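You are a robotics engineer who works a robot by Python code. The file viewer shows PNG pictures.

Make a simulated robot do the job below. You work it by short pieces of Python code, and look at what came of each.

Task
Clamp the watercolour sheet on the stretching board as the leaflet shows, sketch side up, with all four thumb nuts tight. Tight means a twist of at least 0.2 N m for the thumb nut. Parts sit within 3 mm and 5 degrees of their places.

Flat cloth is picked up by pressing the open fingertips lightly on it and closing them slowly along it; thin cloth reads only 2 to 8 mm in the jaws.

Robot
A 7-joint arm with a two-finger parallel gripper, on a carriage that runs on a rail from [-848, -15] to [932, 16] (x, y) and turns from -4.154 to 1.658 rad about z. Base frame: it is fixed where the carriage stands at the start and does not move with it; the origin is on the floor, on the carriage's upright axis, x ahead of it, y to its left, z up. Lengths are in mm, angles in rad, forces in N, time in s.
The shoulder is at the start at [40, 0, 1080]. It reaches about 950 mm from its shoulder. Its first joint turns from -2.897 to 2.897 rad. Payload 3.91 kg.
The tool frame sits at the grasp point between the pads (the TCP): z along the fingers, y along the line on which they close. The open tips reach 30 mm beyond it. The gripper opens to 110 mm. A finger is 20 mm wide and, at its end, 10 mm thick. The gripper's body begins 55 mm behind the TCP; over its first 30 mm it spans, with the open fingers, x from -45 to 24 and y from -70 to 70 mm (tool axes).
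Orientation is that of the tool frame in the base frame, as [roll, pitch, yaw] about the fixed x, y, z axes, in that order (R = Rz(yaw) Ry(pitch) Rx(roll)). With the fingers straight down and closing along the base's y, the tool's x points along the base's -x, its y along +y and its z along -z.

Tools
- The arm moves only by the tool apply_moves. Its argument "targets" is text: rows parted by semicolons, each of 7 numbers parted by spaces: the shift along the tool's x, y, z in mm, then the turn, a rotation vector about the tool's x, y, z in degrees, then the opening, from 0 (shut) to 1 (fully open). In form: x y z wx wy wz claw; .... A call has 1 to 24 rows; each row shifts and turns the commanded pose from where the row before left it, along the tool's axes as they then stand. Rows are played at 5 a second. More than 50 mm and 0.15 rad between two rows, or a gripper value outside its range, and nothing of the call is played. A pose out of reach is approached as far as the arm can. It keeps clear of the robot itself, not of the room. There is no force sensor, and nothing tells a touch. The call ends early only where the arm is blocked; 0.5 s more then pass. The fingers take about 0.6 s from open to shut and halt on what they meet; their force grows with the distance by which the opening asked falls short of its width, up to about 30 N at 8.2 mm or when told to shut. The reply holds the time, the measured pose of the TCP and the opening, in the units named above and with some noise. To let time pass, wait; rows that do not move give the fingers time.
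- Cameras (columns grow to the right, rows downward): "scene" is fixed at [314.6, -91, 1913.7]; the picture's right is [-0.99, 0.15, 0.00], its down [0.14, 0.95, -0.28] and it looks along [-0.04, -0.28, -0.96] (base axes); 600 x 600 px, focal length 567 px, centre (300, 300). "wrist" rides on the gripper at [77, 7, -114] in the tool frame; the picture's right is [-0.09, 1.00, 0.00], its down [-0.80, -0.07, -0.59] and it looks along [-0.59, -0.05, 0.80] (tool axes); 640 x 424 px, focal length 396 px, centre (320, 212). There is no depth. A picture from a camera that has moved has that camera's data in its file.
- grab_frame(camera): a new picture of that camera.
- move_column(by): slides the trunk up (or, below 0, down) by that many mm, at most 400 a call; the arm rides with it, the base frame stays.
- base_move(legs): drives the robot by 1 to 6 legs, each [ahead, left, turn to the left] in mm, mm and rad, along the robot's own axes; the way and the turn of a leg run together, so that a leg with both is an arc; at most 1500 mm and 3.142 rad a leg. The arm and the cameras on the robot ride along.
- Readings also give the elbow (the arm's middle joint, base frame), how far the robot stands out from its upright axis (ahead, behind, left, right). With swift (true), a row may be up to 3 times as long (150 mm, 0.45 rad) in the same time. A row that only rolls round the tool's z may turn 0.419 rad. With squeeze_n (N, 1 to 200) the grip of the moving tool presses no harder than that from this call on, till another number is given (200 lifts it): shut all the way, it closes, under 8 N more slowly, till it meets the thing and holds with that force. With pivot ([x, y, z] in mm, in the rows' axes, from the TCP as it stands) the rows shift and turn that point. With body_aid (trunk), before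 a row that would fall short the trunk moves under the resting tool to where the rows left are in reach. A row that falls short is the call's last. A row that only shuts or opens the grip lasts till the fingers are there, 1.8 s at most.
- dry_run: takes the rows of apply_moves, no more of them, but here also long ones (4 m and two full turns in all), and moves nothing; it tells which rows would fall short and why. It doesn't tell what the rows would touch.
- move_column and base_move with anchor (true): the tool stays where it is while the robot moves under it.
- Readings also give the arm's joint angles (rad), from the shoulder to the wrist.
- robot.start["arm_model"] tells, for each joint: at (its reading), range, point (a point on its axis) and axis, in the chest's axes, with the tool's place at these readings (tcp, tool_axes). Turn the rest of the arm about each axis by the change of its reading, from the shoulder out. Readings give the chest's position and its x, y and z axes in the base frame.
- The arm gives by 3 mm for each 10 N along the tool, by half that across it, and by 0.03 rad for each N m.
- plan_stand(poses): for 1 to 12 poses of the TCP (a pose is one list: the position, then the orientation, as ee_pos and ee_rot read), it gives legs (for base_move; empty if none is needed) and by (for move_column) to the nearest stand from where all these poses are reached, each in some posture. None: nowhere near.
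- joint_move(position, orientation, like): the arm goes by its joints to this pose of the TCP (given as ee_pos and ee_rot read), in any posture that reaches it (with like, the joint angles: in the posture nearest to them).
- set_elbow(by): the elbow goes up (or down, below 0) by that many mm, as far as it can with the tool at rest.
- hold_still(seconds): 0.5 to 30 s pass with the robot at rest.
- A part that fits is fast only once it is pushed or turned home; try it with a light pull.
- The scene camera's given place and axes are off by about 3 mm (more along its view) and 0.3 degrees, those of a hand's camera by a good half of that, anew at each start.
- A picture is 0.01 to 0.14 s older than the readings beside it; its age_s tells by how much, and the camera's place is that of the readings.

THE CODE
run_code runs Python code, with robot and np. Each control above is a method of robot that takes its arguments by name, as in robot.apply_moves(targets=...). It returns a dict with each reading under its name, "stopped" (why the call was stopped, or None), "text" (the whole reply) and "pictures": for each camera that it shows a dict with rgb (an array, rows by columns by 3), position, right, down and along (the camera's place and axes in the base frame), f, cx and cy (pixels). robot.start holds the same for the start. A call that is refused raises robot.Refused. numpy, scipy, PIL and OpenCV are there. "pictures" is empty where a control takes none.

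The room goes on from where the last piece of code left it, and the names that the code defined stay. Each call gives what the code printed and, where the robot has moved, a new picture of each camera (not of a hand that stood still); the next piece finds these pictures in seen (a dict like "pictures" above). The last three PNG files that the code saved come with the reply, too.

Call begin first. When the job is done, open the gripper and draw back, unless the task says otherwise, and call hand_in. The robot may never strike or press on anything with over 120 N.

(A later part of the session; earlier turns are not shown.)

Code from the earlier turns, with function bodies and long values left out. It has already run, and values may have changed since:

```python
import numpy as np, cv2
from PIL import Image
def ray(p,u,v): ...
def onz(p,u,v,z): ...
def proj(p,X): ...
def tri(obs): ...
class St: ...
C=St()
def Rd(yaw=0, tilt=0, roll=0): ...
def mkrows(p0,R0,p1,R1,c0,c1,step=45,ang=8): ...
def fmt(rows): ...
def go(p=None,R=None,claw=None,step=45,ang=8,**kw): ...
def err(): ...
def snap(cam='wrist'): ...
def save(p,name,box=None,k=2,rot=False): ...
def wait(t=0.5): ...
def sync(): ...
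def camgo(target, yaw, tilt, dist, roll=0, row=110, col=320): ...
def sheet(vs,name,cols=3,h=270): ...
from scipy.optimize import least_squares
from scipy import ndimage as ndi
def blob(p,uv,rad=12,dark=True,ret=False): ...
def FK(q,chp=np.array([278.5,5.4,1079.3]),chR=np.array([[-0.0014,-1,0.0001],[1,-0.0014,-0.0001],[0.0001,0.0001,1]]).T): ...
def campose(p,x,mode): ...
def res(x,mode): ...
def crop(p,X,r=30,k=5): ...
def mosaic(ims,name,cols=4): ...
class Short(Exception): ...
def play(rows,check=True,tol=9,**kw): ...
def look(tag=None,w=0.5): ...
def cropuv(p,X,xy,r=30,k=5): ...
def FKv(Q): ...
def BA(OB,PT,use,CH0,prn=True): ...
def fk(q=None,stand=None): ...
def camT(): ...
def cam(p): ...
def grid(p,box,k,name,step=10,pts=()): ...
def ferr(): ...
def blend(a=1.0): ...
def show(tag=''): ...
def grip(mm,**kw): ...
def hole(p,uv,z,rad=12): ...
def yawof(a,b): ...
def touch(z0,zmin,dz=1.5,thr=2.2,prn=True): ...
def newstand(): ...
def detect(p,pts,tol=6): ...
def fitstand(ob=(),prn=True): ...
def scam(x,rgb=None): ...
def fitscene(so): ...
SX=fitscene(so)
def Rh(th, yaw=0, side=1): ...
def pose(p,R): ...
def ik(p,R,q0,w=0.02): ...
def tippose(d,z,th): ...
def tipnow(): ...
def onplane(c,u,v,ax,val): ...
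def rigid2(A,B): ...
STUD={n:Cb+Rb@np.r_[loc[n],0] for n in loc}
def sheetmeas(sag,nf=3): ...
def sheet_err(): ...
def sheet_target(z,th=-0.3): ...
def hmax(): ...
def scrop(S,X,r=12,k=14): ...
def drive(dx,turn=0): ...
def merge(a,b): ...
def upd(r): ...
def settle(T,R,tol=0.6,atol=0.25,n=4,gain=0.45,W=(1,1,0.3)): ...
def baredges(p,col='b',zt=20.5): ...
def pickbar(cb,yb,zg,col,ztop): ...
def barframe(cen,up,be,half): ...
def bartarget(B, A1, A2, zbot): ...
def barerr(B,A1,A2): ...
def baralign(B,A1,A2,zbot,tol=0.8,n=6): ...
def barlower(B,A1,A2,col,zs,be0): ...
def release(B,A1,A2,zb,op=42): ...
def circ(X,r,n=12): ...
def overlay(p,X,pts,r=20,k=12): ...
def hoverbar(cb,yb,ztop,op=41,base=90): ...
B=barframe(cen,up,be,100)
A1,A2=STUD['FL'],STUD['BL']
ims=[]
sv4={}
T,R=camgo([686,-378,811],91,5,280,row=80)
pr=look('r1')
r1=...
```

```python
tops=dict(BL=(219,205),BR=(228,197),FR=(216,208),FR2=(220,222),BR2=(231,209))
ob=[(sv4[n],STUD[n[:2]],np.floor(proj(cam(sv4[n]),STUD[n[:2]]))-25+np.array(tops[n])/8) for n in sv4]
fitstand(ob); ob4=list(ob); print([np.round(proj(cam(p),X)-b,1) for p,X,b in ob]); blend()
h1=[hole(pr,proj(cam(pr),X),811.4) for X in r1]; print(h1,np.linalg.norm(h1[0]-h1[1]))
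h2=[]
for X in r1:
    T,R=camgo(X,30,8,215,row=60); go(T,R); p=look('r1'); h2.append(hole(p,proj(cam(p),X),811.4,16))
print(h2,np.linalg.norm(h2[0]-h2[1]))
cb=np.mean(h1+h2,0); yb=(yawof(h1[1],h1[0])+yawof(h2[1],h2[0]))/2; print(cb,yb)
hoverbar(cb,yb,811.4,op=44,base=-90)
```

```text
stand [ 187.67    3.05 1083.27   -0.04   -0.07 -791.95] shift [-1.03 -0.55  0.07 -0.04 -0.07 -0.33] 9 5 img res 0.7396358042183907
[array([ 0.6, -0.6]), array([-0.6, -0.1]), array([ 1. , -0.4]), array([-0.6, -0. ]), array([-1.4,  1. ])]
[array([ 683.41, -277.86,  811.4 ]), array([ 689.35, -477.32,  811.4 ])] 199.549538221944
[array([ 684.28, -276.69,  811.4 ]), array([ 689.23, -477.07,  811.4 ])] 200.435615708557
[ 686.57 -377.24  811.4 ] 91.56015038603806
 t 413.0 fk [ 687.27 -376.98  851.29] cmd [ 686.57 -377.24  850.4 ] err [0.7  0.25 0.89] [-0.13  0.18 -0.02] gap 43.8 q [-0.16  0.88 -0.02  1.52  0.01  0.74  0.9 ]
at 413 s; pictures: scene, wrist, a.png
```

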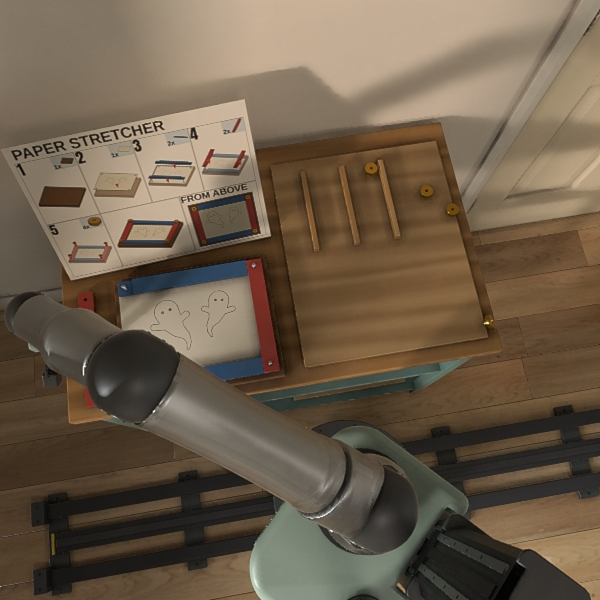

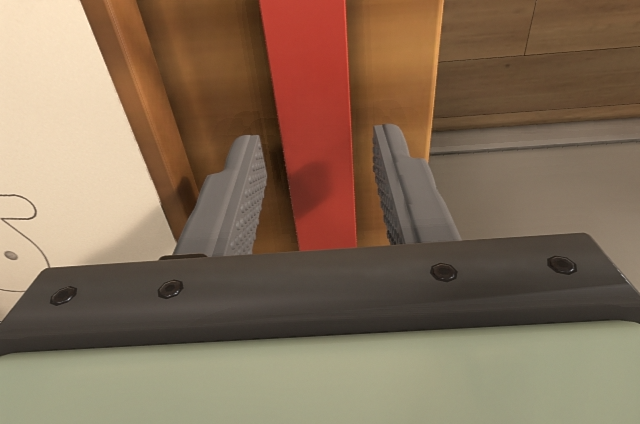

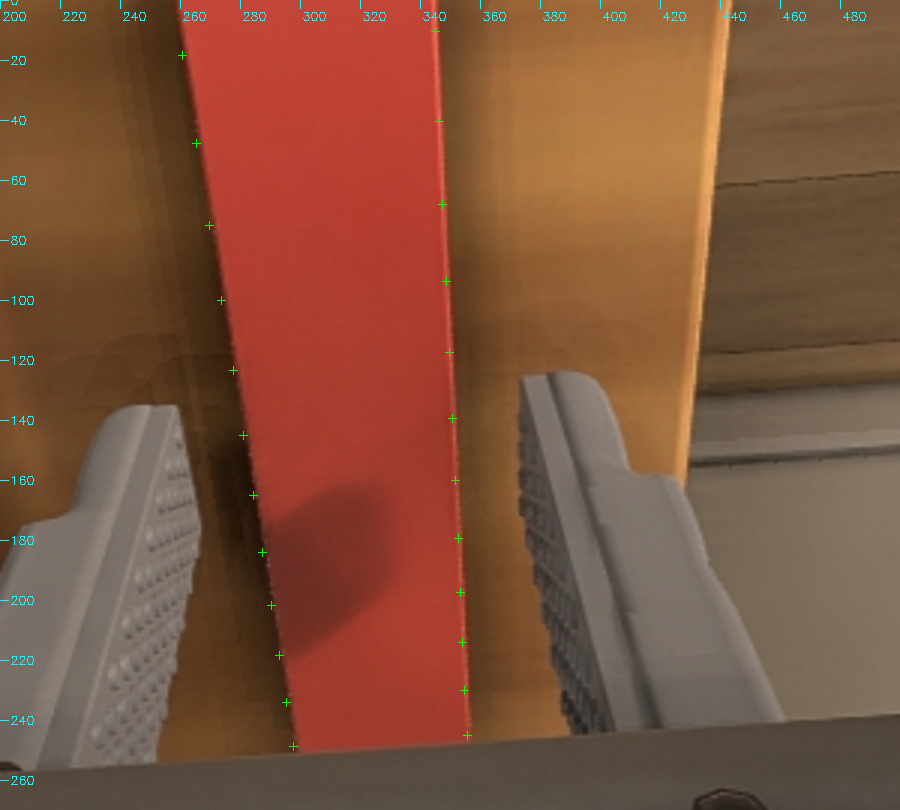

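```python
cen,up,be=pickbar(cb,yb,832.3,'r',811.4)
B=barframe(cen,up,be,100); A1,A2=STUD['FR'],STUD['BR']
T,R=bartarget(B,A1,A2,844); print(T)
go([C.cp[0],C.cp[1],905],step=25); go([T[0],T[1],905],R,step=30); blend(0.6); go(T+[0,0,10],R,step=15); blend(0.4); go(T,R,step=6)
T,R=baralign(B,A1,A2,844); show()
p=look('x'); be=baredges(p,'r',B['zb']-12); print(be)
Sx=snap('scene'); mosaic([scrop(Sx,STUD[n],16,12) for n in ['BR','FR']],'a.png',cols=2)
```

```text
down t 415.6 fk [ 685.74 -378.11  832.45] cmd [ 686.57 -377.24  832.3 ] err [-0.83 -0.88  0.15] [ 0.23 -0.31 -0.16] gap 43.8 q [-0.15  0.91 -0.01  1.52  0.02  0.71  0.89]
gap 29.0
gripped t 416.8 fk [ 686.4  -377.22  832.45] cmd [ 686.57 -377.24  832.3 ] err [-0.17  0.02  0.15] [ 0.3  -0.36  0.2 ] gap 29.0 q [-0.15  0.91 -0.01  1.52  0.02  0.71  0.88]
centre in tool [-0.13  0.03 21.05] tilt [-0.29 -0.37]
{'yaw': np.float64(0.16488381231414026), 'y0': np.float64(0.30244092202318296), 'width': np.float64(29.630488191789972), 'conv': np.float64(0.06975350727231872)}
{'yaw': np.float64(0.20059854162274018), 'y0': np.float64(0.2256385275772459), 'width': np.float64(29.514368524668637), 'conv': np.float64(0.04799881858999373)}
[ 600.01 -381.67  877.05]
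[array([-1.19,  0.11]), array([-1.29,  0.11])] 877.5136373575868
[array([-0.5 , -0.64]), array([-0.49, -0.64])] 877.4640933010858
[array([-0.15, -0.96]), array([-0.14, -0.96])] 878.51248189493
[array([ 0.22, -1.33]), array([ 0.23, -1.33])] 876.9090881613104
[array([0.16, 0.15]), array([0.16, 0.15])] 876.9681916886435
 t 423.6 fk [ 600.12 -381.46  876.97] cmd [ 600.01 -381.67  877.05] err [ 0.11  0.21 -0.08] [-0.12 -0.1   0.  ] gap 29.0 q [-0.06  0.71 -0.02  1.78  0.03  0.65  0.77]
{'yaw': np.float64(0.15887376501702777), 'y0': np.float64(0.32320048222931597), 'width': np.float64(29.704410796360072), 'conv': np.float64(-0.08134125685860358)}
at 424 s; pictures: scene, wrist, a.png
```

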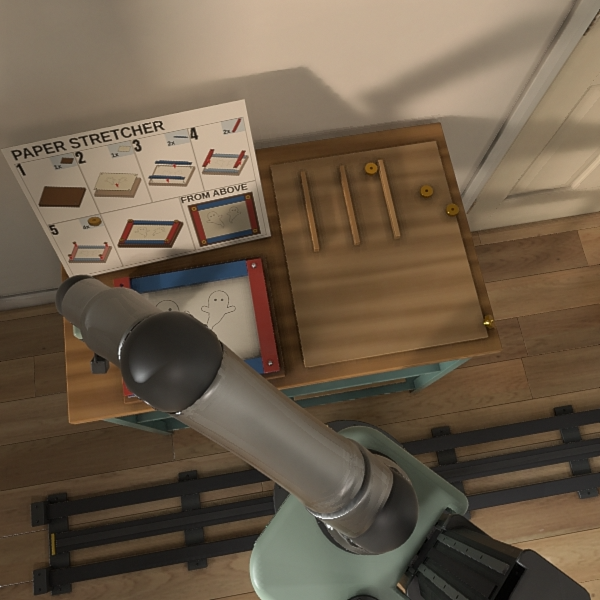

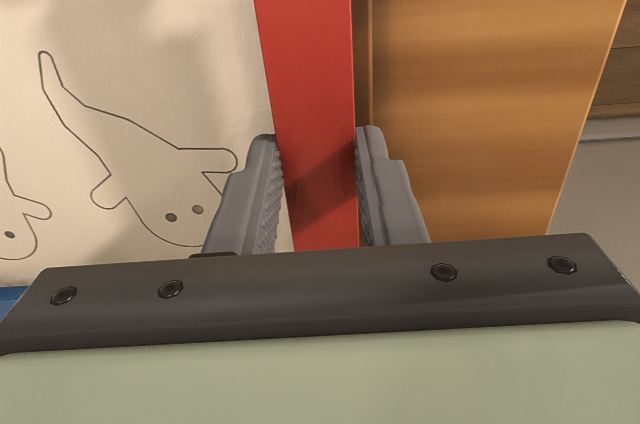

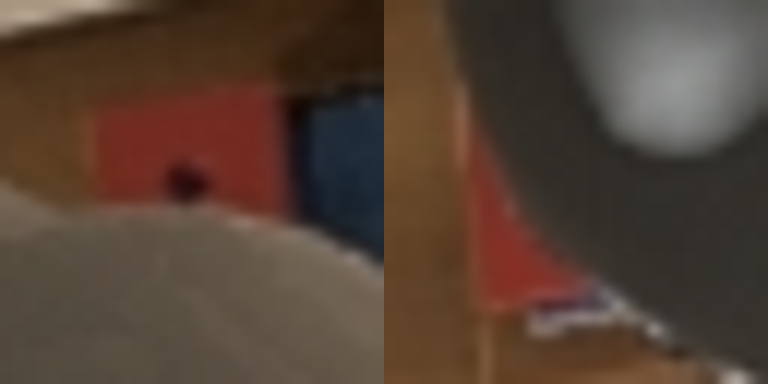

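```python
barlower(B,A1,A2,'r',[842,840,838,836,834,832,830,828,826,824,822.5],be)
```

```text
842 zbot 842.4 ez 0.4 [array([-1.14, -0.12]), array([-1.14, -0.12])] conv 0.04 yaw 0.18 w 29.40
840 zbot 840.3 ez 0.3 [array([-0.24,  0.45]), array([-0.24,  0.45])] conv 0.05 yaw 0.18 w 29.68
838 zbot 838.2 ez 0.2 [array([-0.11,  0.27]), array([-0.11,  0.27])] conv 0.02 yaw 0.16 w 29.68
836 zbot 836.6 ez 0.6 [array([0.03, 0.11]), array([0.02, 0.11])] conv 0.02 yaw 0.16 w 29.74
834 zbot 834.5 ez 0.5 [array([-0.53,  0.6 ]), array([-0.54,  0.6 ])] conv 0.07 yaw 0.18 w 29.71
832 zbot 832.9 ez 0.9 [array([0.09, 0.31]), array([0.15, 0.31])] conv 0.09 yaw 0.19 w 29.71
830 zbot 830.3 ez 0.3 [array([-1.17,  0.12]), array([-1.22,  0.12])] conv 0.12 yaw 0.20 w 29.39
828 zbot 830.2 ez 2.2 [array([ 0.12, -0.19]), array([-0.05, -0.19])] conv 0.13 yaw 0.18 w 29.40
held up
at 428 s; pictures: scene, wrist
```

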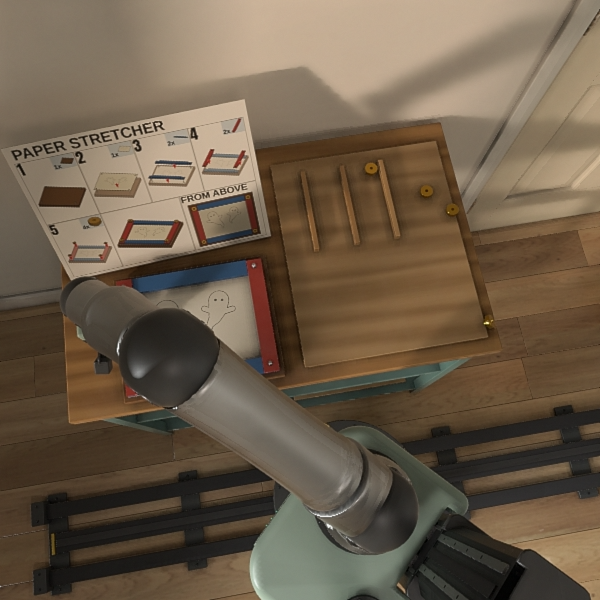

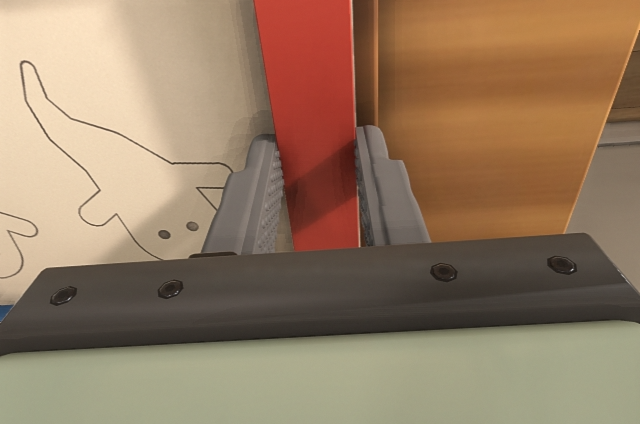

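```python
be_=dict(be); be_['conv']+=0.12
for off in ([1.0,0,0],[1.0,-0.9,0],[1.0,0.9,0]):
    off=np.array(off); print('off',off)
    T,R=bartarget(B,A1+off,A2+off,831.5); go(T,R)
    if barlower(B,A1+off,A2+off,'r',[829.5,827.8,826,824.3],be_): break
```

```text
off [1. 0. 0.]
829.5 zbot 829.7 ez 0.2 [array([-1.13, -0.79]), array([-1.47, -0.8 ])] conv -0.06 yaw 0.14 w 29.49
827.8 zbot 827.6 ez -0.2 [array([-1.54, -0.44]), array([-1.88, -0.45])] conv -0.04 yaw 0.15 w 29.40
826 zbot 826.1 ez 0.1 [array([-1.46, -0.76]), array([-1.4 , -0.76])] conv 0.01 yaw 0.18 w 29.36
824.3 zbot 825.2 ez 0.9 [array([ 0.34, -0.83]), array([ 0.01, -0.84])] conv -0.03 yaw 0.16 w 29.74
at 431 s; pictures: scene, wrist
```

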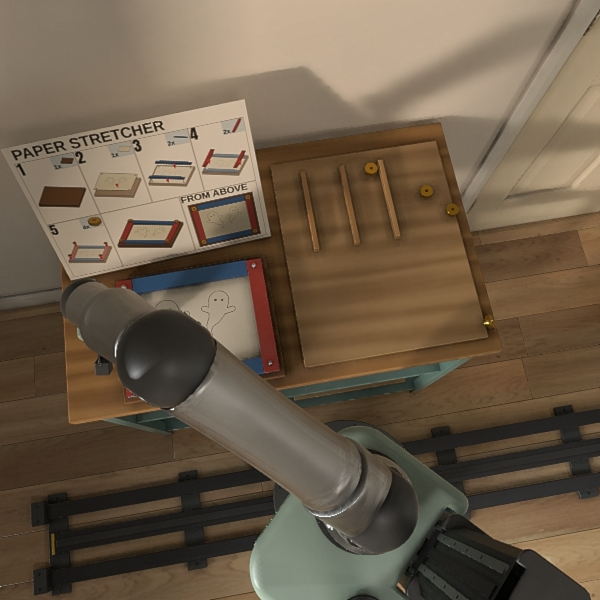

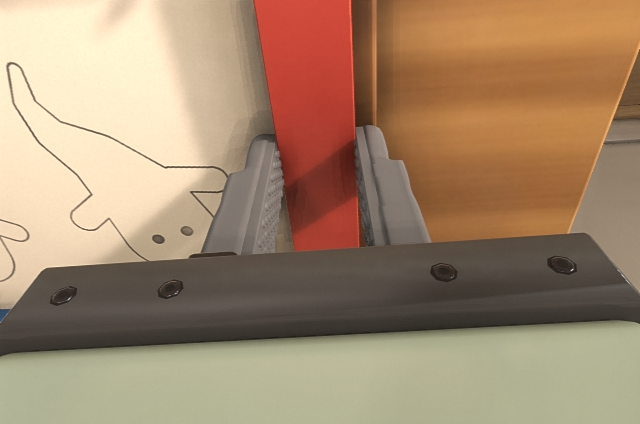

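```python
barlower(B,A1+[0.5,-0.3,0],A2+[0.5,-0.3,0],'r',[823,821.8],be_)
release(B,A1+[0.5,-0.3,0],A2+[0.5,-0.3,0],824.2)
ims=[]
for n,yaw,tilt in [('FR',-25,-18),('BR',-50,-15)]:
    T,R=camgo(STUD[n]-[0,0,12],yaw,tilt,230,row=110); print(T); go(T,R,claw=1); p=look('corner'+n); ims.append(crop(cam(p),STUD[n]-[0,0,12],r=60,k=6)[0])
mosaic(ims,'a.png',cols=2)
```

```text
823 zbot 824.5 ez 1.5 [array([-0.24, -0.52]), array([-0.62, -0.53])] conv -0.19 yaw 0.08 w 29.83
821.8 zbot 825.0 ez 3.2 [array([ 1.02, -0.44]), array([ 1.05, -0.44])] conv -0.04 yaw 0.15 w 29.74
held up
[ 615.34 -246.86  926.17]
[ 630.31 -460.72  928.09]
trunk reading 1083.8 -> 1084.9
at 439 s; pictures: scene, wrist, a.png
```

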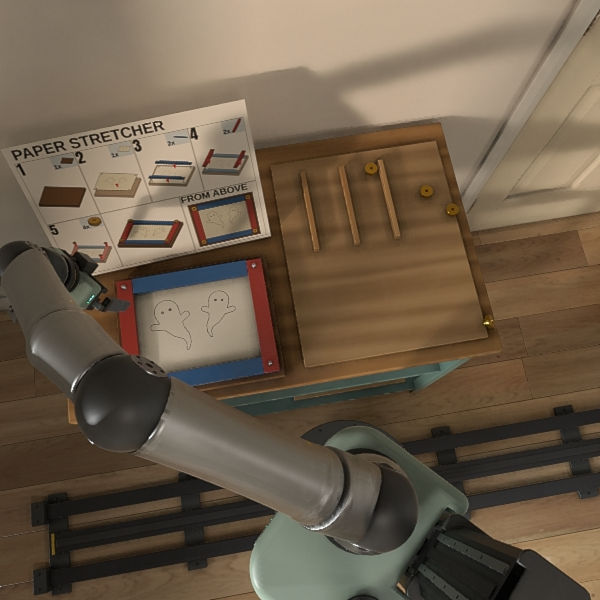

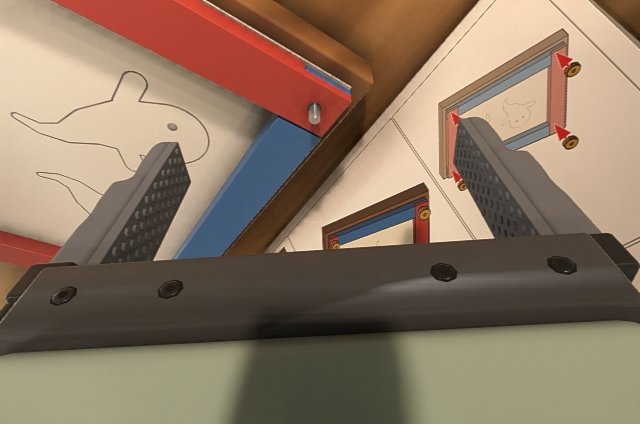

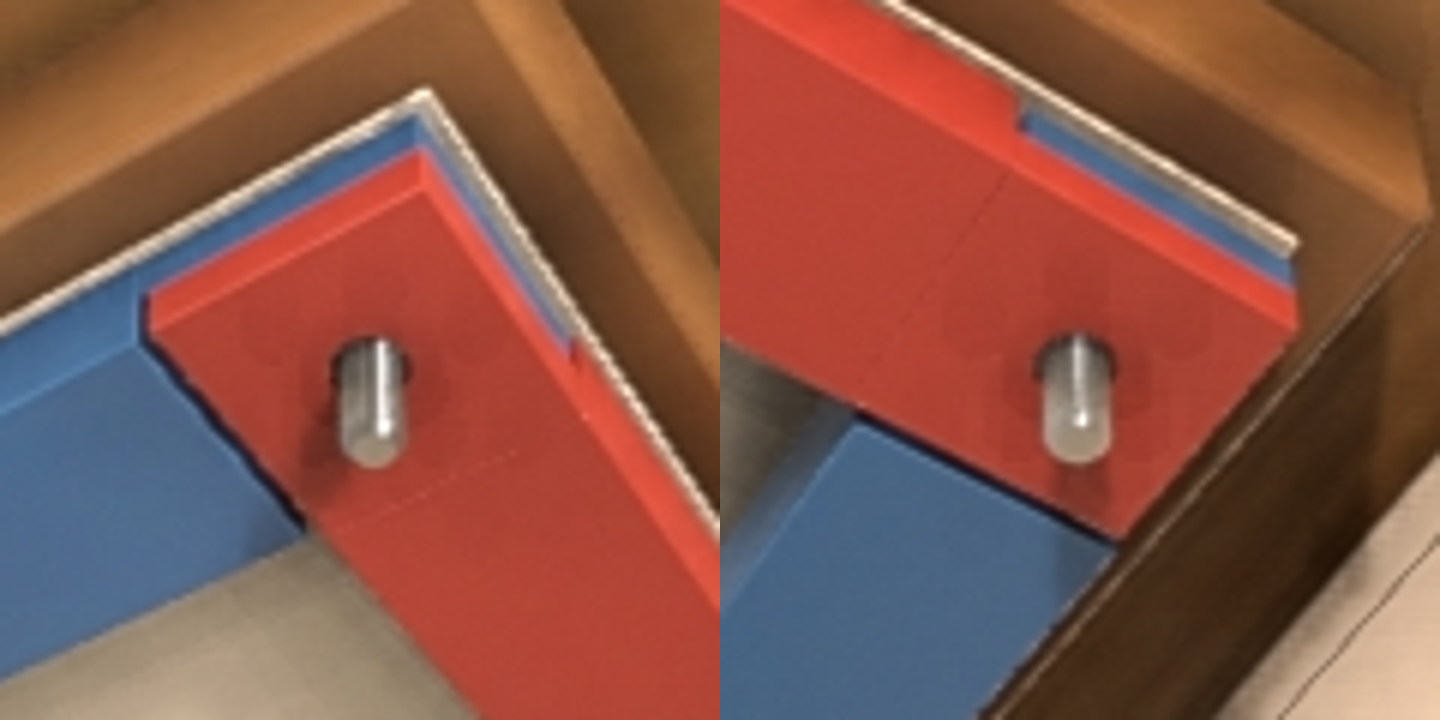

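```python
go([500,-380,1000],Rd(20)); drive(-90)
sv5={}
for n,yaw in [('BR',20),('FR',80),('FL',60),('BL',0)]:
    T,R=camgo(STUD[n[:2]],yaw,0,215,row=90); go(T,R); sv5[n]=look('stud'+n)
mosaic([overlay(sv5[n],STUD[n[:2]],circ(STUD[n[:2]],2,8),r=25,k=8) for n in sv5],'b.png',cols=4)
Sx=snap('scene'); sc=scam(SX)
NUT={1:onz(sc,426.6,190.7,823),2:onz(sc,452.6,209.3,823),4:onz(sc,371.3,168.3,823),3:onz(sc,489,323,813)}; print(NUT)
go([200,-500,980]); nv={}
for n,yaws in [(4,(20,-50)),(1,(-50,20)),(2,(20,-50))]:
    for yaw in yaws:
        T,R=camgo(NUT[n],yaw,-8,215,row=100); go(T,R); nv[n,yaw]=look('nut')
mosaic([overlay(nv[k],NUT[k[0]],circ(NUT[k[0]],14,16)+circ(NUT[k[0]],3,8),r=50,k=5) for k in nv],'a.png',cols=3)
```

```text
time_s: 442.4
ee_pos: [409.6, -385.0, 1000.9]
ee_rot: [3.137, 0.0, 1.922]
finger_gap: 109.4
joint angles: [0.108, 0.36, 0.003, 1.969, 0.003, 0.815, 0.318]
elbow: [229.9, -159.0, 1426.7]
trunk travel left (down, up): [-529.0, 61.0]
robot x, y, heading: [96.2, 5.9, -0.794]
stands out: [805.0, 881.0, 839.0, 918.0]
chest position: [96.8, 1.7, 1084.2]
chest axes: [[0.7014, -0.7128, 0.0], [0.7128, 0.7014, 0.0001], [-0.0001, 0.0, 1.0]]
trunk reading 1084.0 -> 1085.1
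{1: array([ -39.2 , -607.26,  823.  ]), 2: array([ -83.91, -556.92,  823.  ]), 4: array([  66.7 , -676.96,  823.  ]), 3: array([-103.38, -308.28,  813.  ])}
at 467 s; pictures: scene, wrist, b.png, a.png
```

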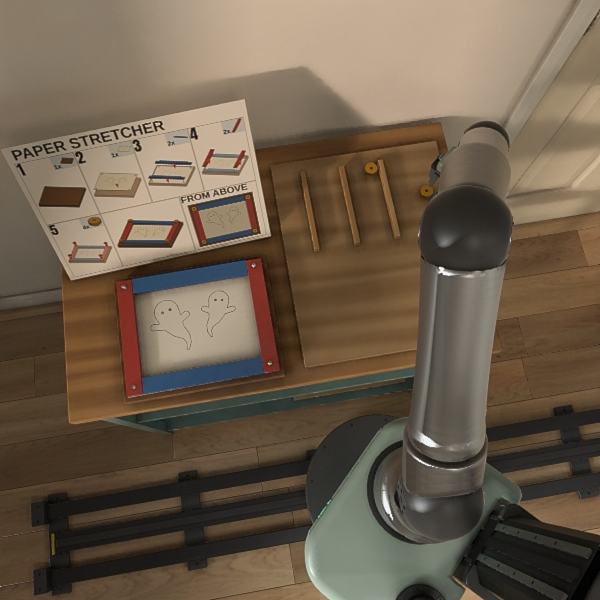

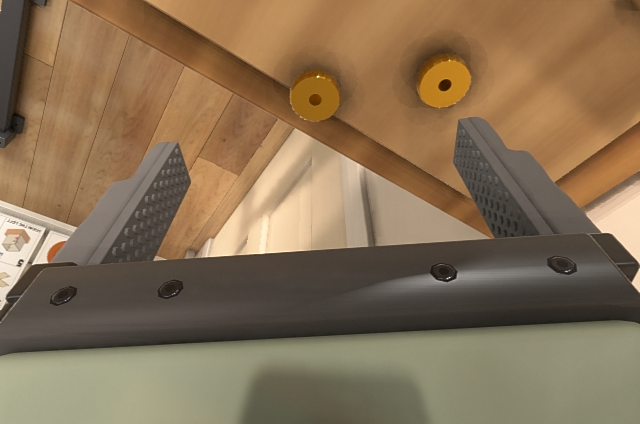

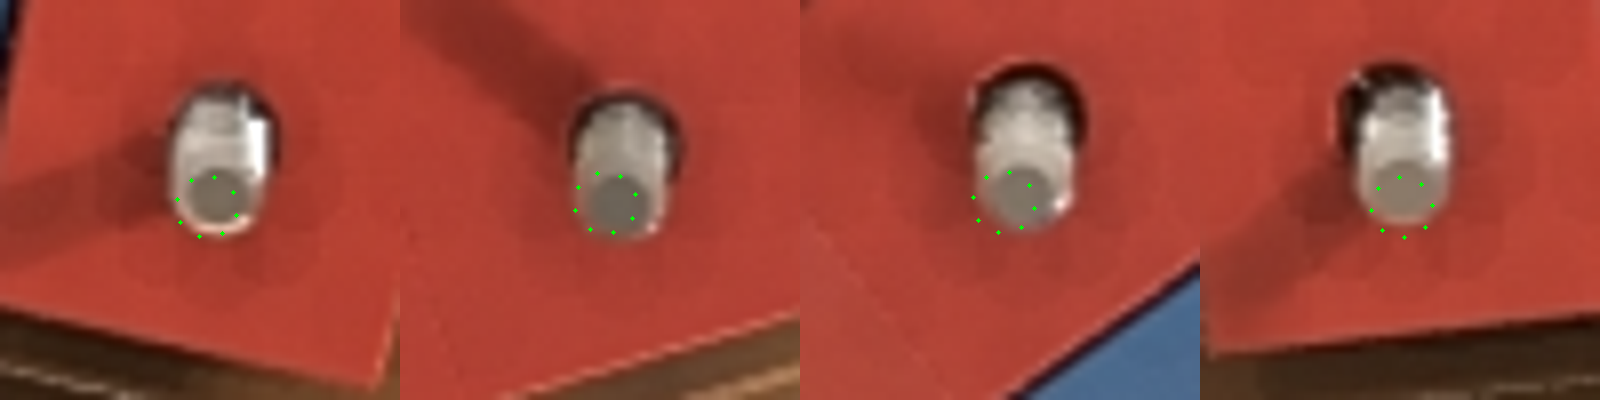

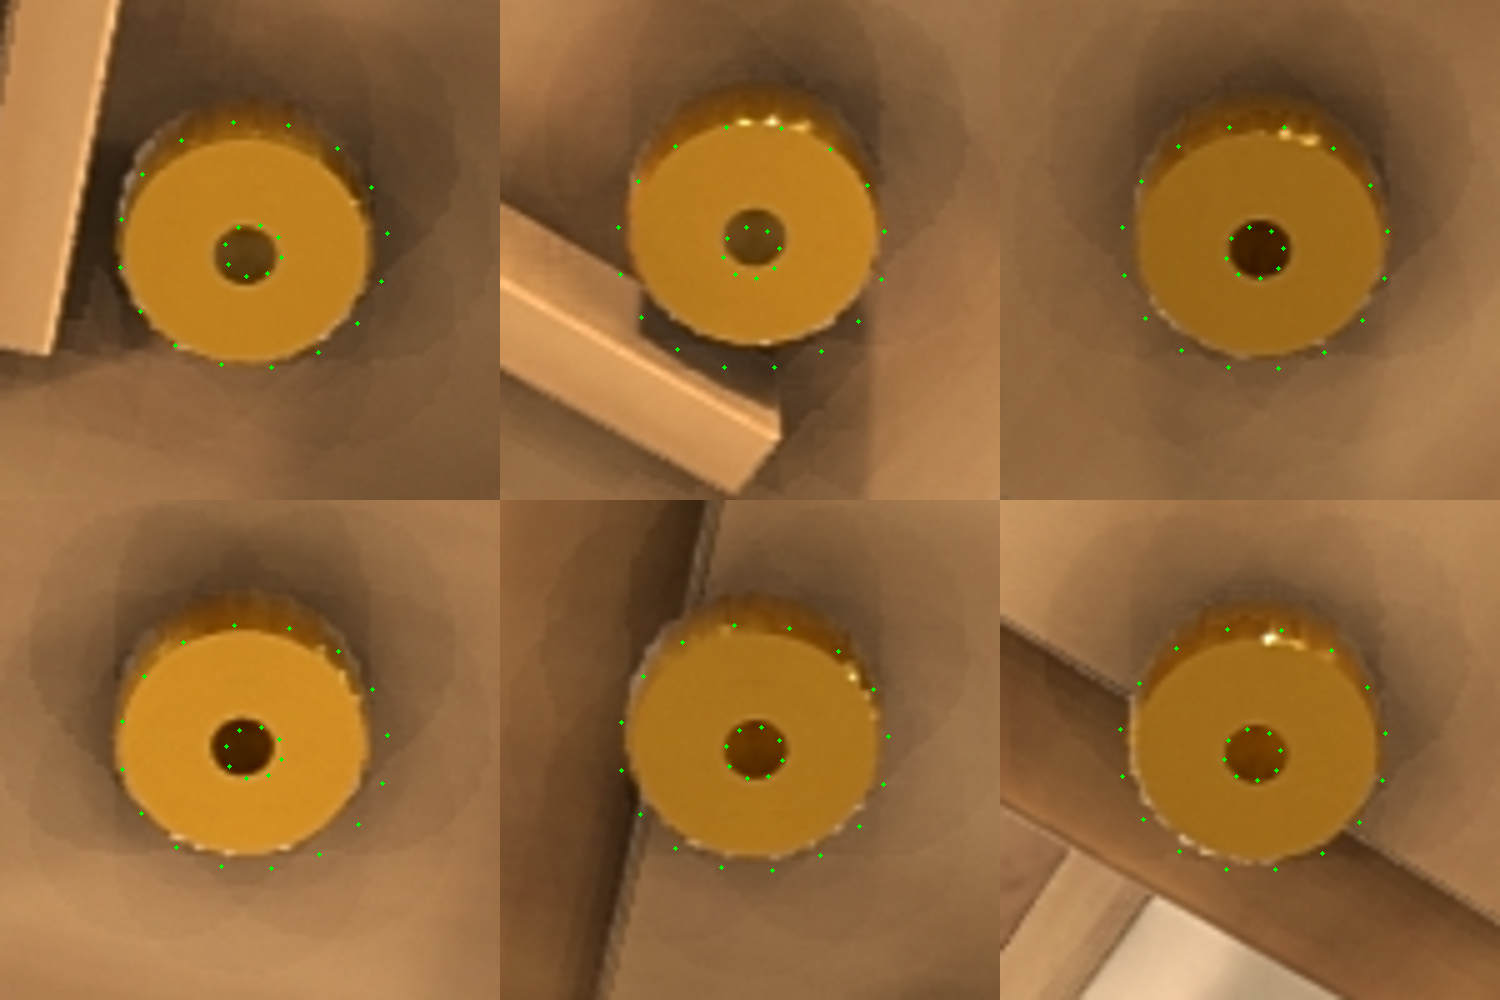

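```python
tops=dict(BR=(217,197),FR=(217,203),FL=(223,196),BL=(203,192))
ob=[(sv5[n],STUD[n[:2]],np.floor(proj(cam(sv5[n]),STUD[n[:2]]))-25+np.array(tops[n])/8) for n in sv5]
px={(4,20):(245.5,255),(4,-50):(254.5,237),(1,-50):(260,249),(1,20):(242,246),(2,20):(255.5,249.5),(2,-50):(255.5,253)}
uvs={k:np.floor(proj(cam(nv[k]),NUT[k[0]]))-50+np.array(px[k])/5 for k in nv}
fitstand(ob); ob5=list(ob); print([np.round(proj(cam(p),X)-b,1) for p,X,b in ob]); blend()
for n in (1,2,4):
    X,r_=tri([(cam(nv[k]),*uvs[k]) for k in nv if k[0]==n]); print(n,X,r_,[onz(cam(nv[k]),*uvs[k],822.5) for k in nv if k[0]==n]); NUT[n]=X
n3=[]
for yaw,tilt,dist in [(0,0,215),(-60,0,215),(-100,0,215)]:
    T,R=camgo(NUT[3],yaw,tilt,dist,row=90); print(T)
    try: go(T,R); n3.append(look('nut3'))
    except Short as e: print(e)
mosaic([overlay(p,NUT[3],[],r=50,k=6) for p in n3],'a.png',cols=3)
```

```text
stand [  96.53    0.97 1084.12   -0.07   -0.35 -793.46] shift [-0.27 -0.73 -0.08 -0.07 -0.35  0.  ] 18 4 img res 0.3787345966258449
[array([-0.5, -0.2]), array([ 0.1, -0.1]), array([-0.9,  0.2]), array([0.1, 0.3])]
1 [ -40.29 -609.44  819.59] [array([0. , 0.1]), array([ 0. , -0.1])] [array([ -38.98, -608.49,  822.5 ]), array([ -40.7 , -607.97,  822.5 ])]
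2 [ -84.01 -557.93  822.28] [array([-0.2,  0.4]), array([-0.2, -0.4])] [array([ -83.99, -557.58,  822.5 ]), array([ -84.02, -558.07,  822.5 ])]
4 [  66.49 -678.85  820.41] [array([ 1. , -1.6]), array([1. , 1.6])] [array([  65.96, -678.79,  822.5 ]), array([  67.9 , -677.24,  822.5 ])]
[-103.21 -314.25  901.62]
[-108.46 -311.41  901.62]
[-109.29 -307.41  901.62]
at 474 s; pictures: scene, wrist, a.png
```

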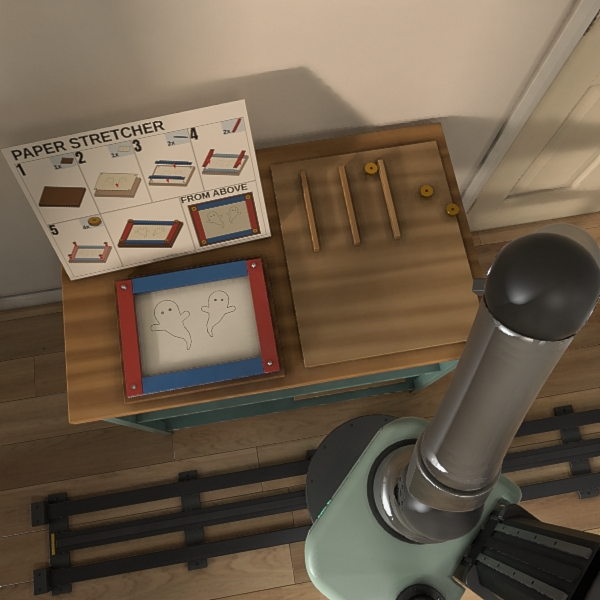

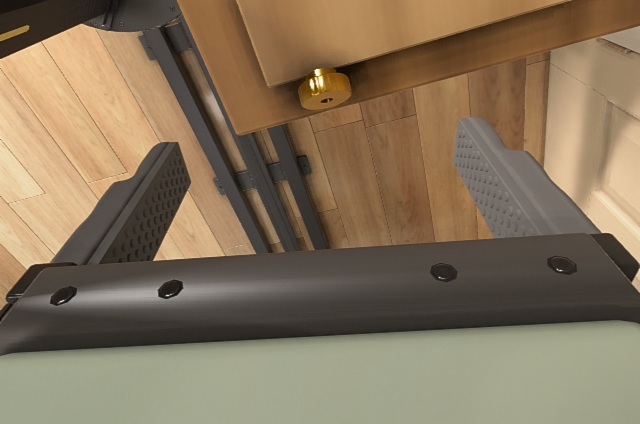

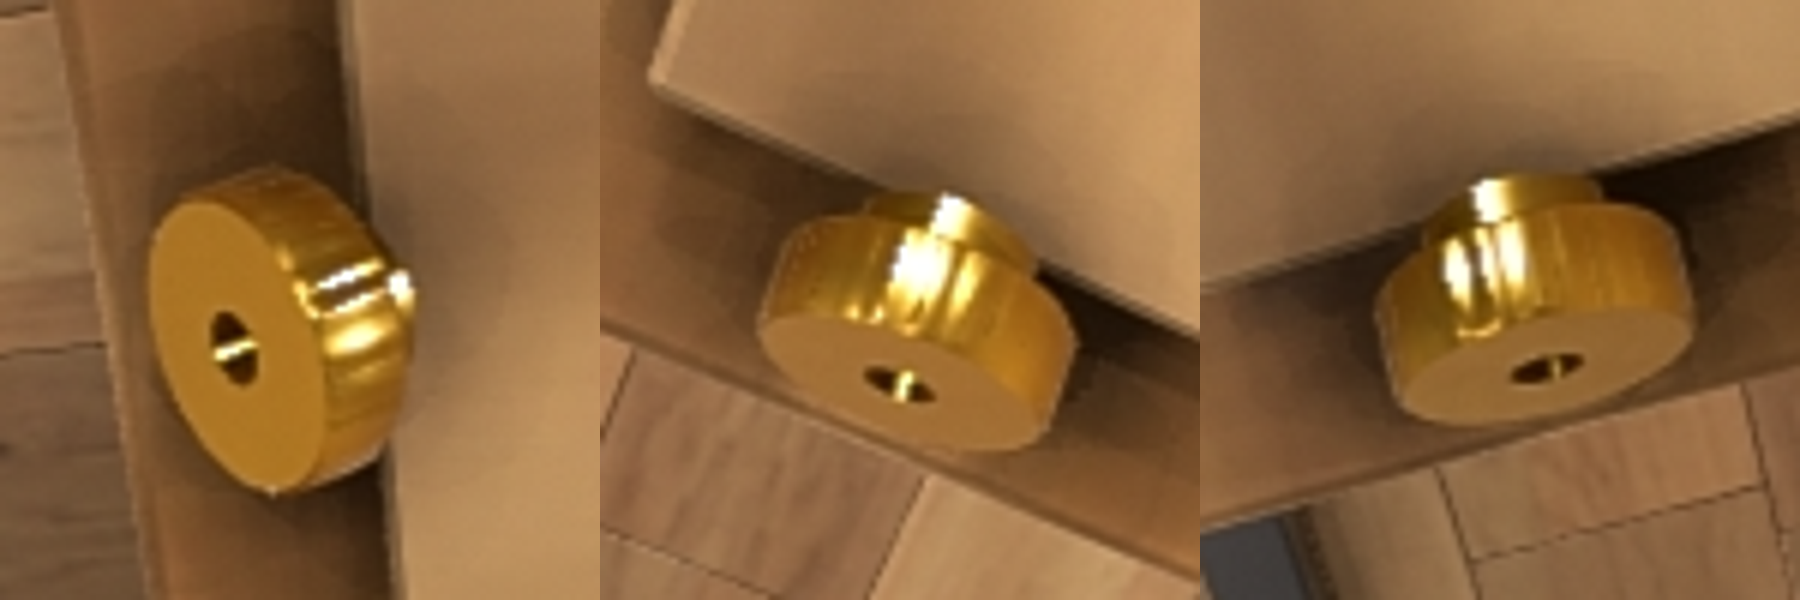

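```python
def ouv(p,X,xy,r,k): return np.floor(proj(cam(p),X))-r+np.array(xy)/k
c3=[ouv(p,NUT[3],xy,50,6) for p,xy in zip(n3,[(234,348),(300,384),(347,368)])]
F3,r_=tri([(cam(p),*uv) for p,uv in zip(n3,c3)]); print(F3,r_)
rim=[[(150,270),(160,225),(195,203),(240,222),(290,290),(322,380),(322,445),(285,490),(230,470),(175,385)],
     [(162,325),(185,310),(240,310),(330,337),(410,385),(445,425),(400,450),(320,440),(220,400),(172,355)],
     [(200,398),(230,365),(300,333),(400,312),(470,313),(492,332),(450,378),(370,412),(280,427),(215,415)]]
def nax(x): return np.array([np.sin(x[0])*np.cos(x[1]),np.sin(x[0])*np.sin(x[1]),np.cos(x[0])])
def rs(x):
    n=nax(x); o_=[]
    for p,P in zip(n3,rim):
        for xy in P:
            o,d=ray(cam(p),*ouv(p,NUT[3],xy,50,6)); Y=o+d*((F3-o)@n)/(d@n); o_.append((np.linalg.norm(Y-F3)-13)*abs(d@n))
    return np.array(o_)
F=least_squares(rs,[0.9,np.pi]); N3=nax(F.x); print(np.degrees(F.x),N3,F.fun.std())
def ring(Cc,n,r,m=16):
    a=np.cross(n,[0,0,1.]); a=a/np.linalg.norm(a) if np.linalg.norm(a)>1e-6 else np.array([1.,0,0]); b=np.cross(n,a)
    return [Cc+r*(a*np.cos(t)+b*np.sin(t)) for t in np.arange(m)*2*np.pi/m]
mosaic([overlay(p,NUT[3],ring(F3,N3,13,24)+ring(F3-9*N3,N3,13,24)+ring(F3-14*N3,N3,8,16),r=50,k=6) for p in n3],'a.png',cols=3)
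print(min(Y[2] for Y in ring(F3-9*N3,N3,13,64)))
```

```text
[-109.42 -310.86  814.85] [array([ 0.3, -0.2]), array([-0.1,  0. ]), array([0.3, 0.2])]
[ 52.11 181.72] [-0.79 -0.02  0.61] 0.24387695937333953
799.0671718413853
at 474 s; pictures: a.png
```

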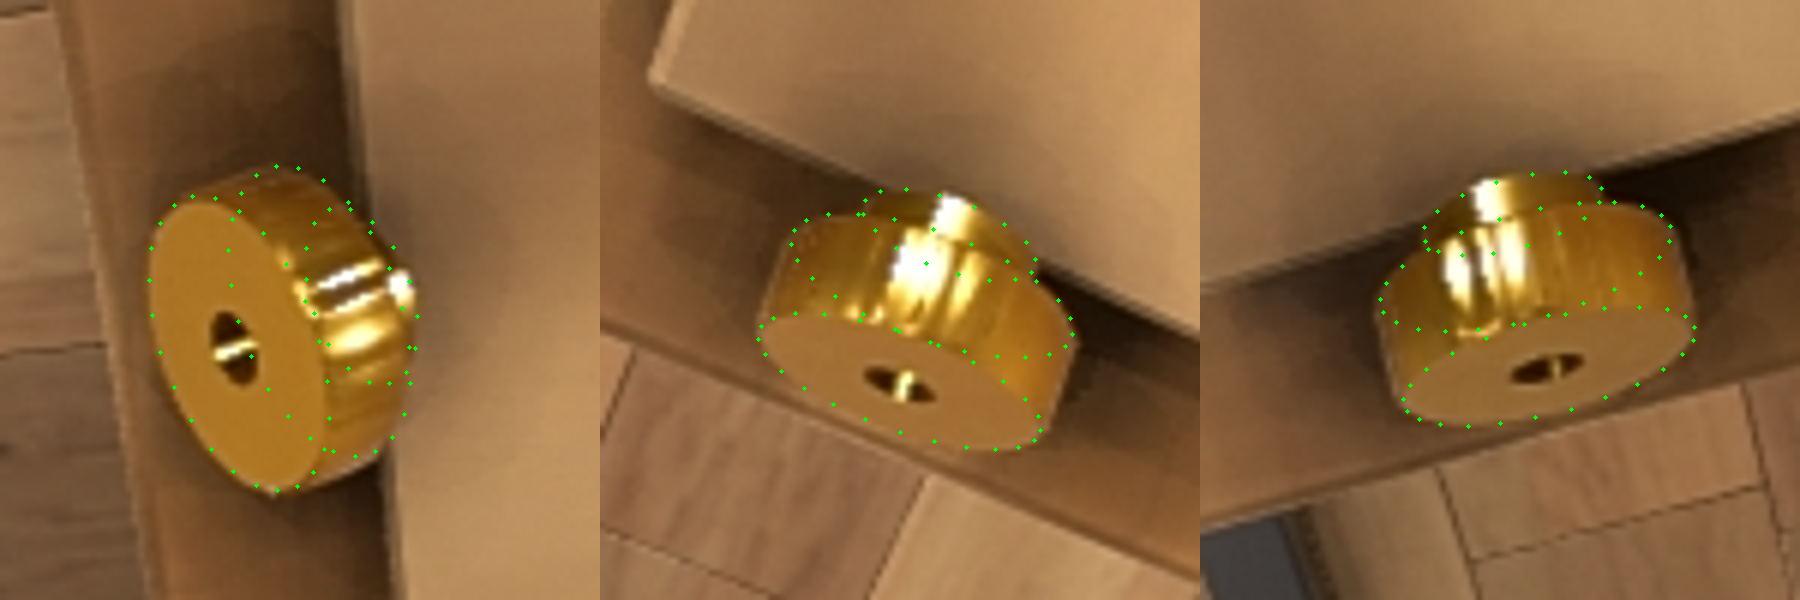

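```python
def nuthole(p,uv,rad=16):
    a=p['rgb'].astype(float); g=a[...,0]; u,v=int(uv[0]),int(uv[1]); w=g[v-rad:v+rad+1,u-rad:u+rad+1]
    yy,xx=np.mgrid[-rad:rad+1,-rad:rad+1]; rr=np.hypot(xx,yy); bg=np.median(w[(rr>rad-4)&(rr<=rad)])
    col=a[v-rad:v+rad+1,u-rad:u+rad+1]; bgc=np.median(col[(rr>rad-4)&(rr<=rad)],0); d=np.linalg.norm(col-bgc,axis=2)*(rr<=rad)
    thr=max(15,0.4*np.percentile(d[rr<rad-2],88)); m=ndi.binary_fill_holes(ndi.binary_closing(d>thr,iterations=1)); L,n=ndi.label(m)
    if n==0: return None
    k=1+np.argmax([(L==i).sum() for i in range(1,n+1)]); c=ndi.center_of_mass(L==k)
    return np.array([u-rad+c[1]+0.5,v-rad+c[0]+0.5])
ZN=821.3
def nuthover(X,yaw,op=44):
    R=Rd(yaw); go([X[0],X[1],905],R,claw=op/110); blend(0.6); T=np.array([X[0],X[1],863]); go(T,R,step=20); p=look('nut'); cp=cam(p)
    b=nuthole(p,proj(cp,[X[0],X[1],ZN])); Y=onz(cp,*b,ZN); print('nut at',Y,'expected',X)
    Image.fromarray(overlay(p,Y,circ(Y,13,24)+circ(Y,3.3,8),r=70,k=5)).save('a.png'); return Y
go([-60,-500,930],Rd(0))
X1=nuthover(np.array([-39.9,-608.7,ZN]),0)
```

```text
nut at [ -39.19 -608.52  821.3 ] expected [ -39.9 -608.7  821.3]
at 479 s; pictures: scene, wrist, a.png
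```

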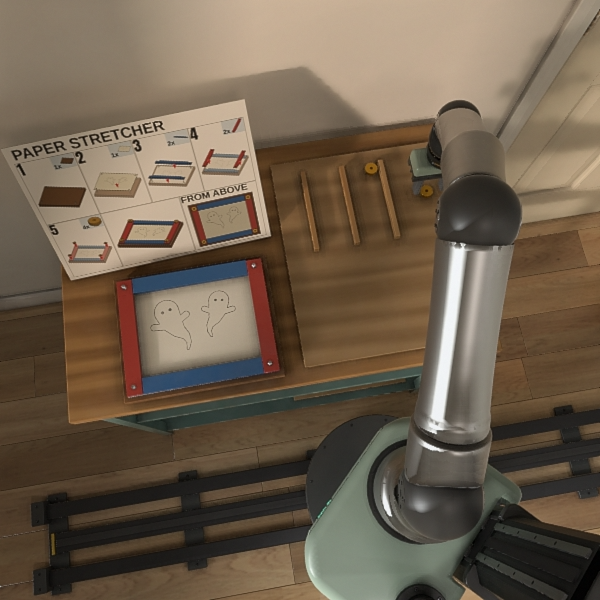

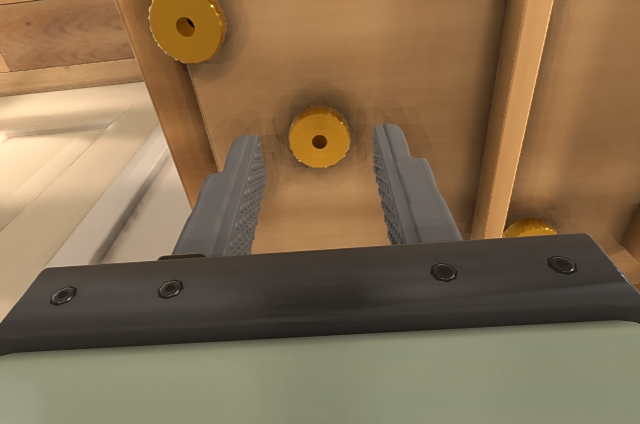

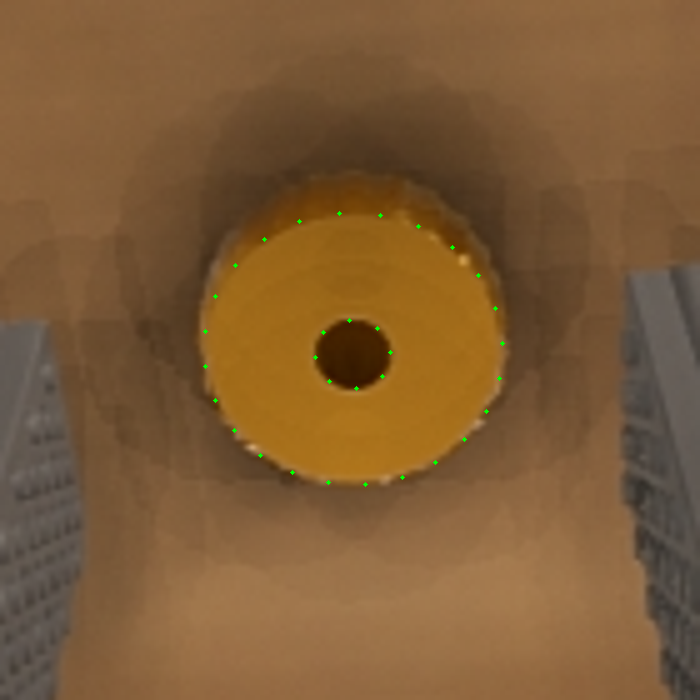

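```python
def nutintool(p,zt,name='a.png'):
    c=camT(); b=nuthole(p,proj(c,[0,0,zt])); Y=onplane(c,*b,2,zt)
    if name:
        tp,tR=fk(p['q'],p['stand']); W=lambda Z:tp+tR@Z
        Image.fromarray(overlay(p,W(Y),[W(Z) for Z in circ(Y,13,24)+circ(Y,3.3,8)],r=60,k=6)).save(name)
    return Y
def nutpick(X,sq=15,zg=841.5):
    T=np.array([X[0],X[1],zg]); R=C.cR.copy(); go(T+[0,0,6],step=10); blend(0.4); go(T,R); settle(T,R,tol=0.7,atol=0.3,n=3); show('down')
    print('gap',grip(0,squeeze_n=sq)); wait(); tp,tR=fk(); zt=tp[2]-ZN; up=tR.T@np.array([0,0,-1.]); print('gap',C.gap,'zt',zt,'tilt',np.degrees(up[:2]))
    print('on tray',nutintool(look('n',w=0),zt,None))
    go(C.cp+[0,0,25],step=10); Y=nutintool(look('n'),zt); print('held',Y,C.gap); return Y,up
Yn,upn=nutpick(X1)
```

```text
down t 481.6 fk [ -38.03 -609.    842.  ] cmd [ -39.19 -608.52  841.5 ] err [ 1.16 -0.48  0.5 ] [-0.17  0.23  0.1 ] gap 44.3 q [ 0.96  0.93 -0.13  1.45  0.15  0.76 -0.38]
gap 26.5
gap 26.5 zt 20.86207458399838 tilt [-0.21  0.11]
on tray [-0.21 -0.02 20.86]
held [-0.18 -0.04 20.86] 26.5
at 485 s; pictures: scene, wrist, a.png
```

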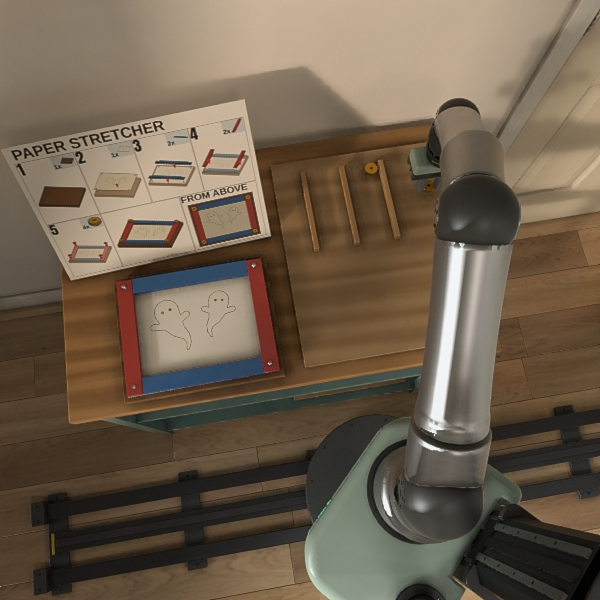

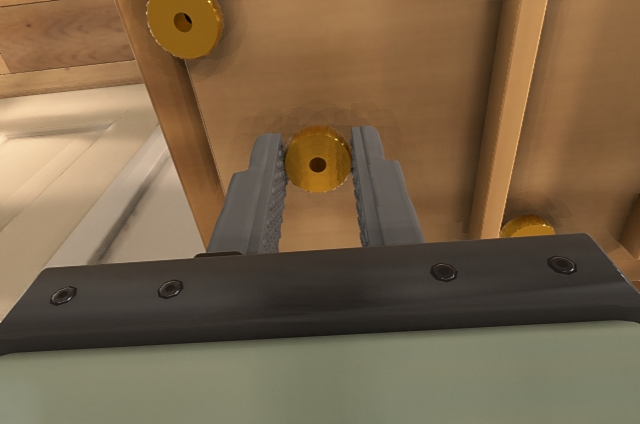

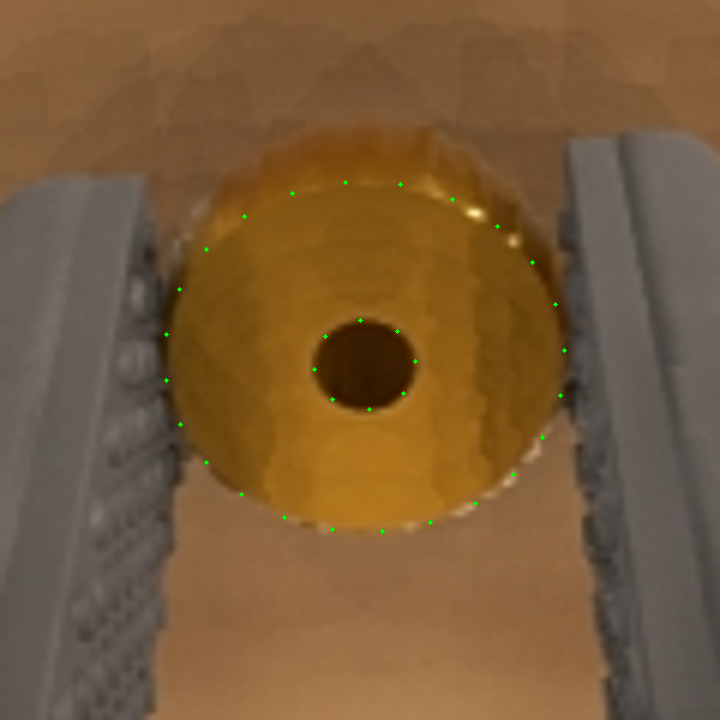

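```python
def yawnow():
    x=C.cR[:,0]; return np.degrees(np.arctan2(x[1],x[0]))-90
def roll(a,dz=0,step=20,claw=None,check=True):
    n=max(1,int(np.ceil(abs(a)/step-1e-6))); return play([[0,0,dz/n,0,0,a/n,C.claw if claw is None else claw]]*n,check=check)
def wind(q7=-2.8):
    a=np.degrees(q7-C.q[6]); roll(a,step=22)
def nuttarget(Y,A,zbot,yaw):
    R=Rd(yaw); T=A-R@np.array([Y[0],Y[1],0]); T[2]=zbot+Y[2]+14; return T,R
def nuterr(Y,A):
    tp,tR=fk(); P=tp+tR@(Y+[0,0,14]); return np.r_[(P-A)[:2],P[2]]
A=STUD['BL']
go([C.cp[0],C.cp[1]+30,940]); go([A[0],A[1],940],Rd(60)); wind(); show(); print(yawnow(),C.r['text'])
yw=yawnow(); blend(0.6); T,R=nuttarget(Yn,A,875,yw); go(T,R,step=15); p=look('stud'); print(nuterr(Yn,A))
Image.fromarray(overlay(p,A,circ(A,2,8),r=40,k=9)).save('a.png')
```

```text
trunk reading 1085.0 -> 1084.1
 t 489.6 fk [ 343.9  -490.05  940.7 ] cmd [ 343.16 -488.93  940.  ] err [ 0.74 -1.12  0.7 ] [ 0.32  0.06 -0.27] gap 26.5 q [ 0.85  0.69  0.69  1.81 -0.56  0.85 -2.44]
-168.96455225358082 time_s: 489.6
ee_pos: [344.0, -490.4, 940.6]
ee_rot: [3.14, 0.005, -1.385]
finger_gap: 26.5
joint angles: [0.848, 0.688, 0.688, 1.81, -0.562, 0.855, -2.44]
elbow: [129.1, -290.3, 1359.5]
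joints allow a turn about the tool's z of: [6.283, -0.873]
trunk travel left (down, up): [-529.0, 61.0]
robot x, y, heading: [95.7, 5.8, -0.794]
stands out: [805.0, 881.0, 839.0, 917.0]
chest position: [97.9, 1.4, 1084.3]
chest axes: [[0.7014, -0.7128, -0.0001], [0.7128, 0.7014, -0.0001], [0.0001, 0.0, 1.0]]
[ -1.    -0.99 875.  ]
at 491 s; pictures: scene, wrist, a.png
```

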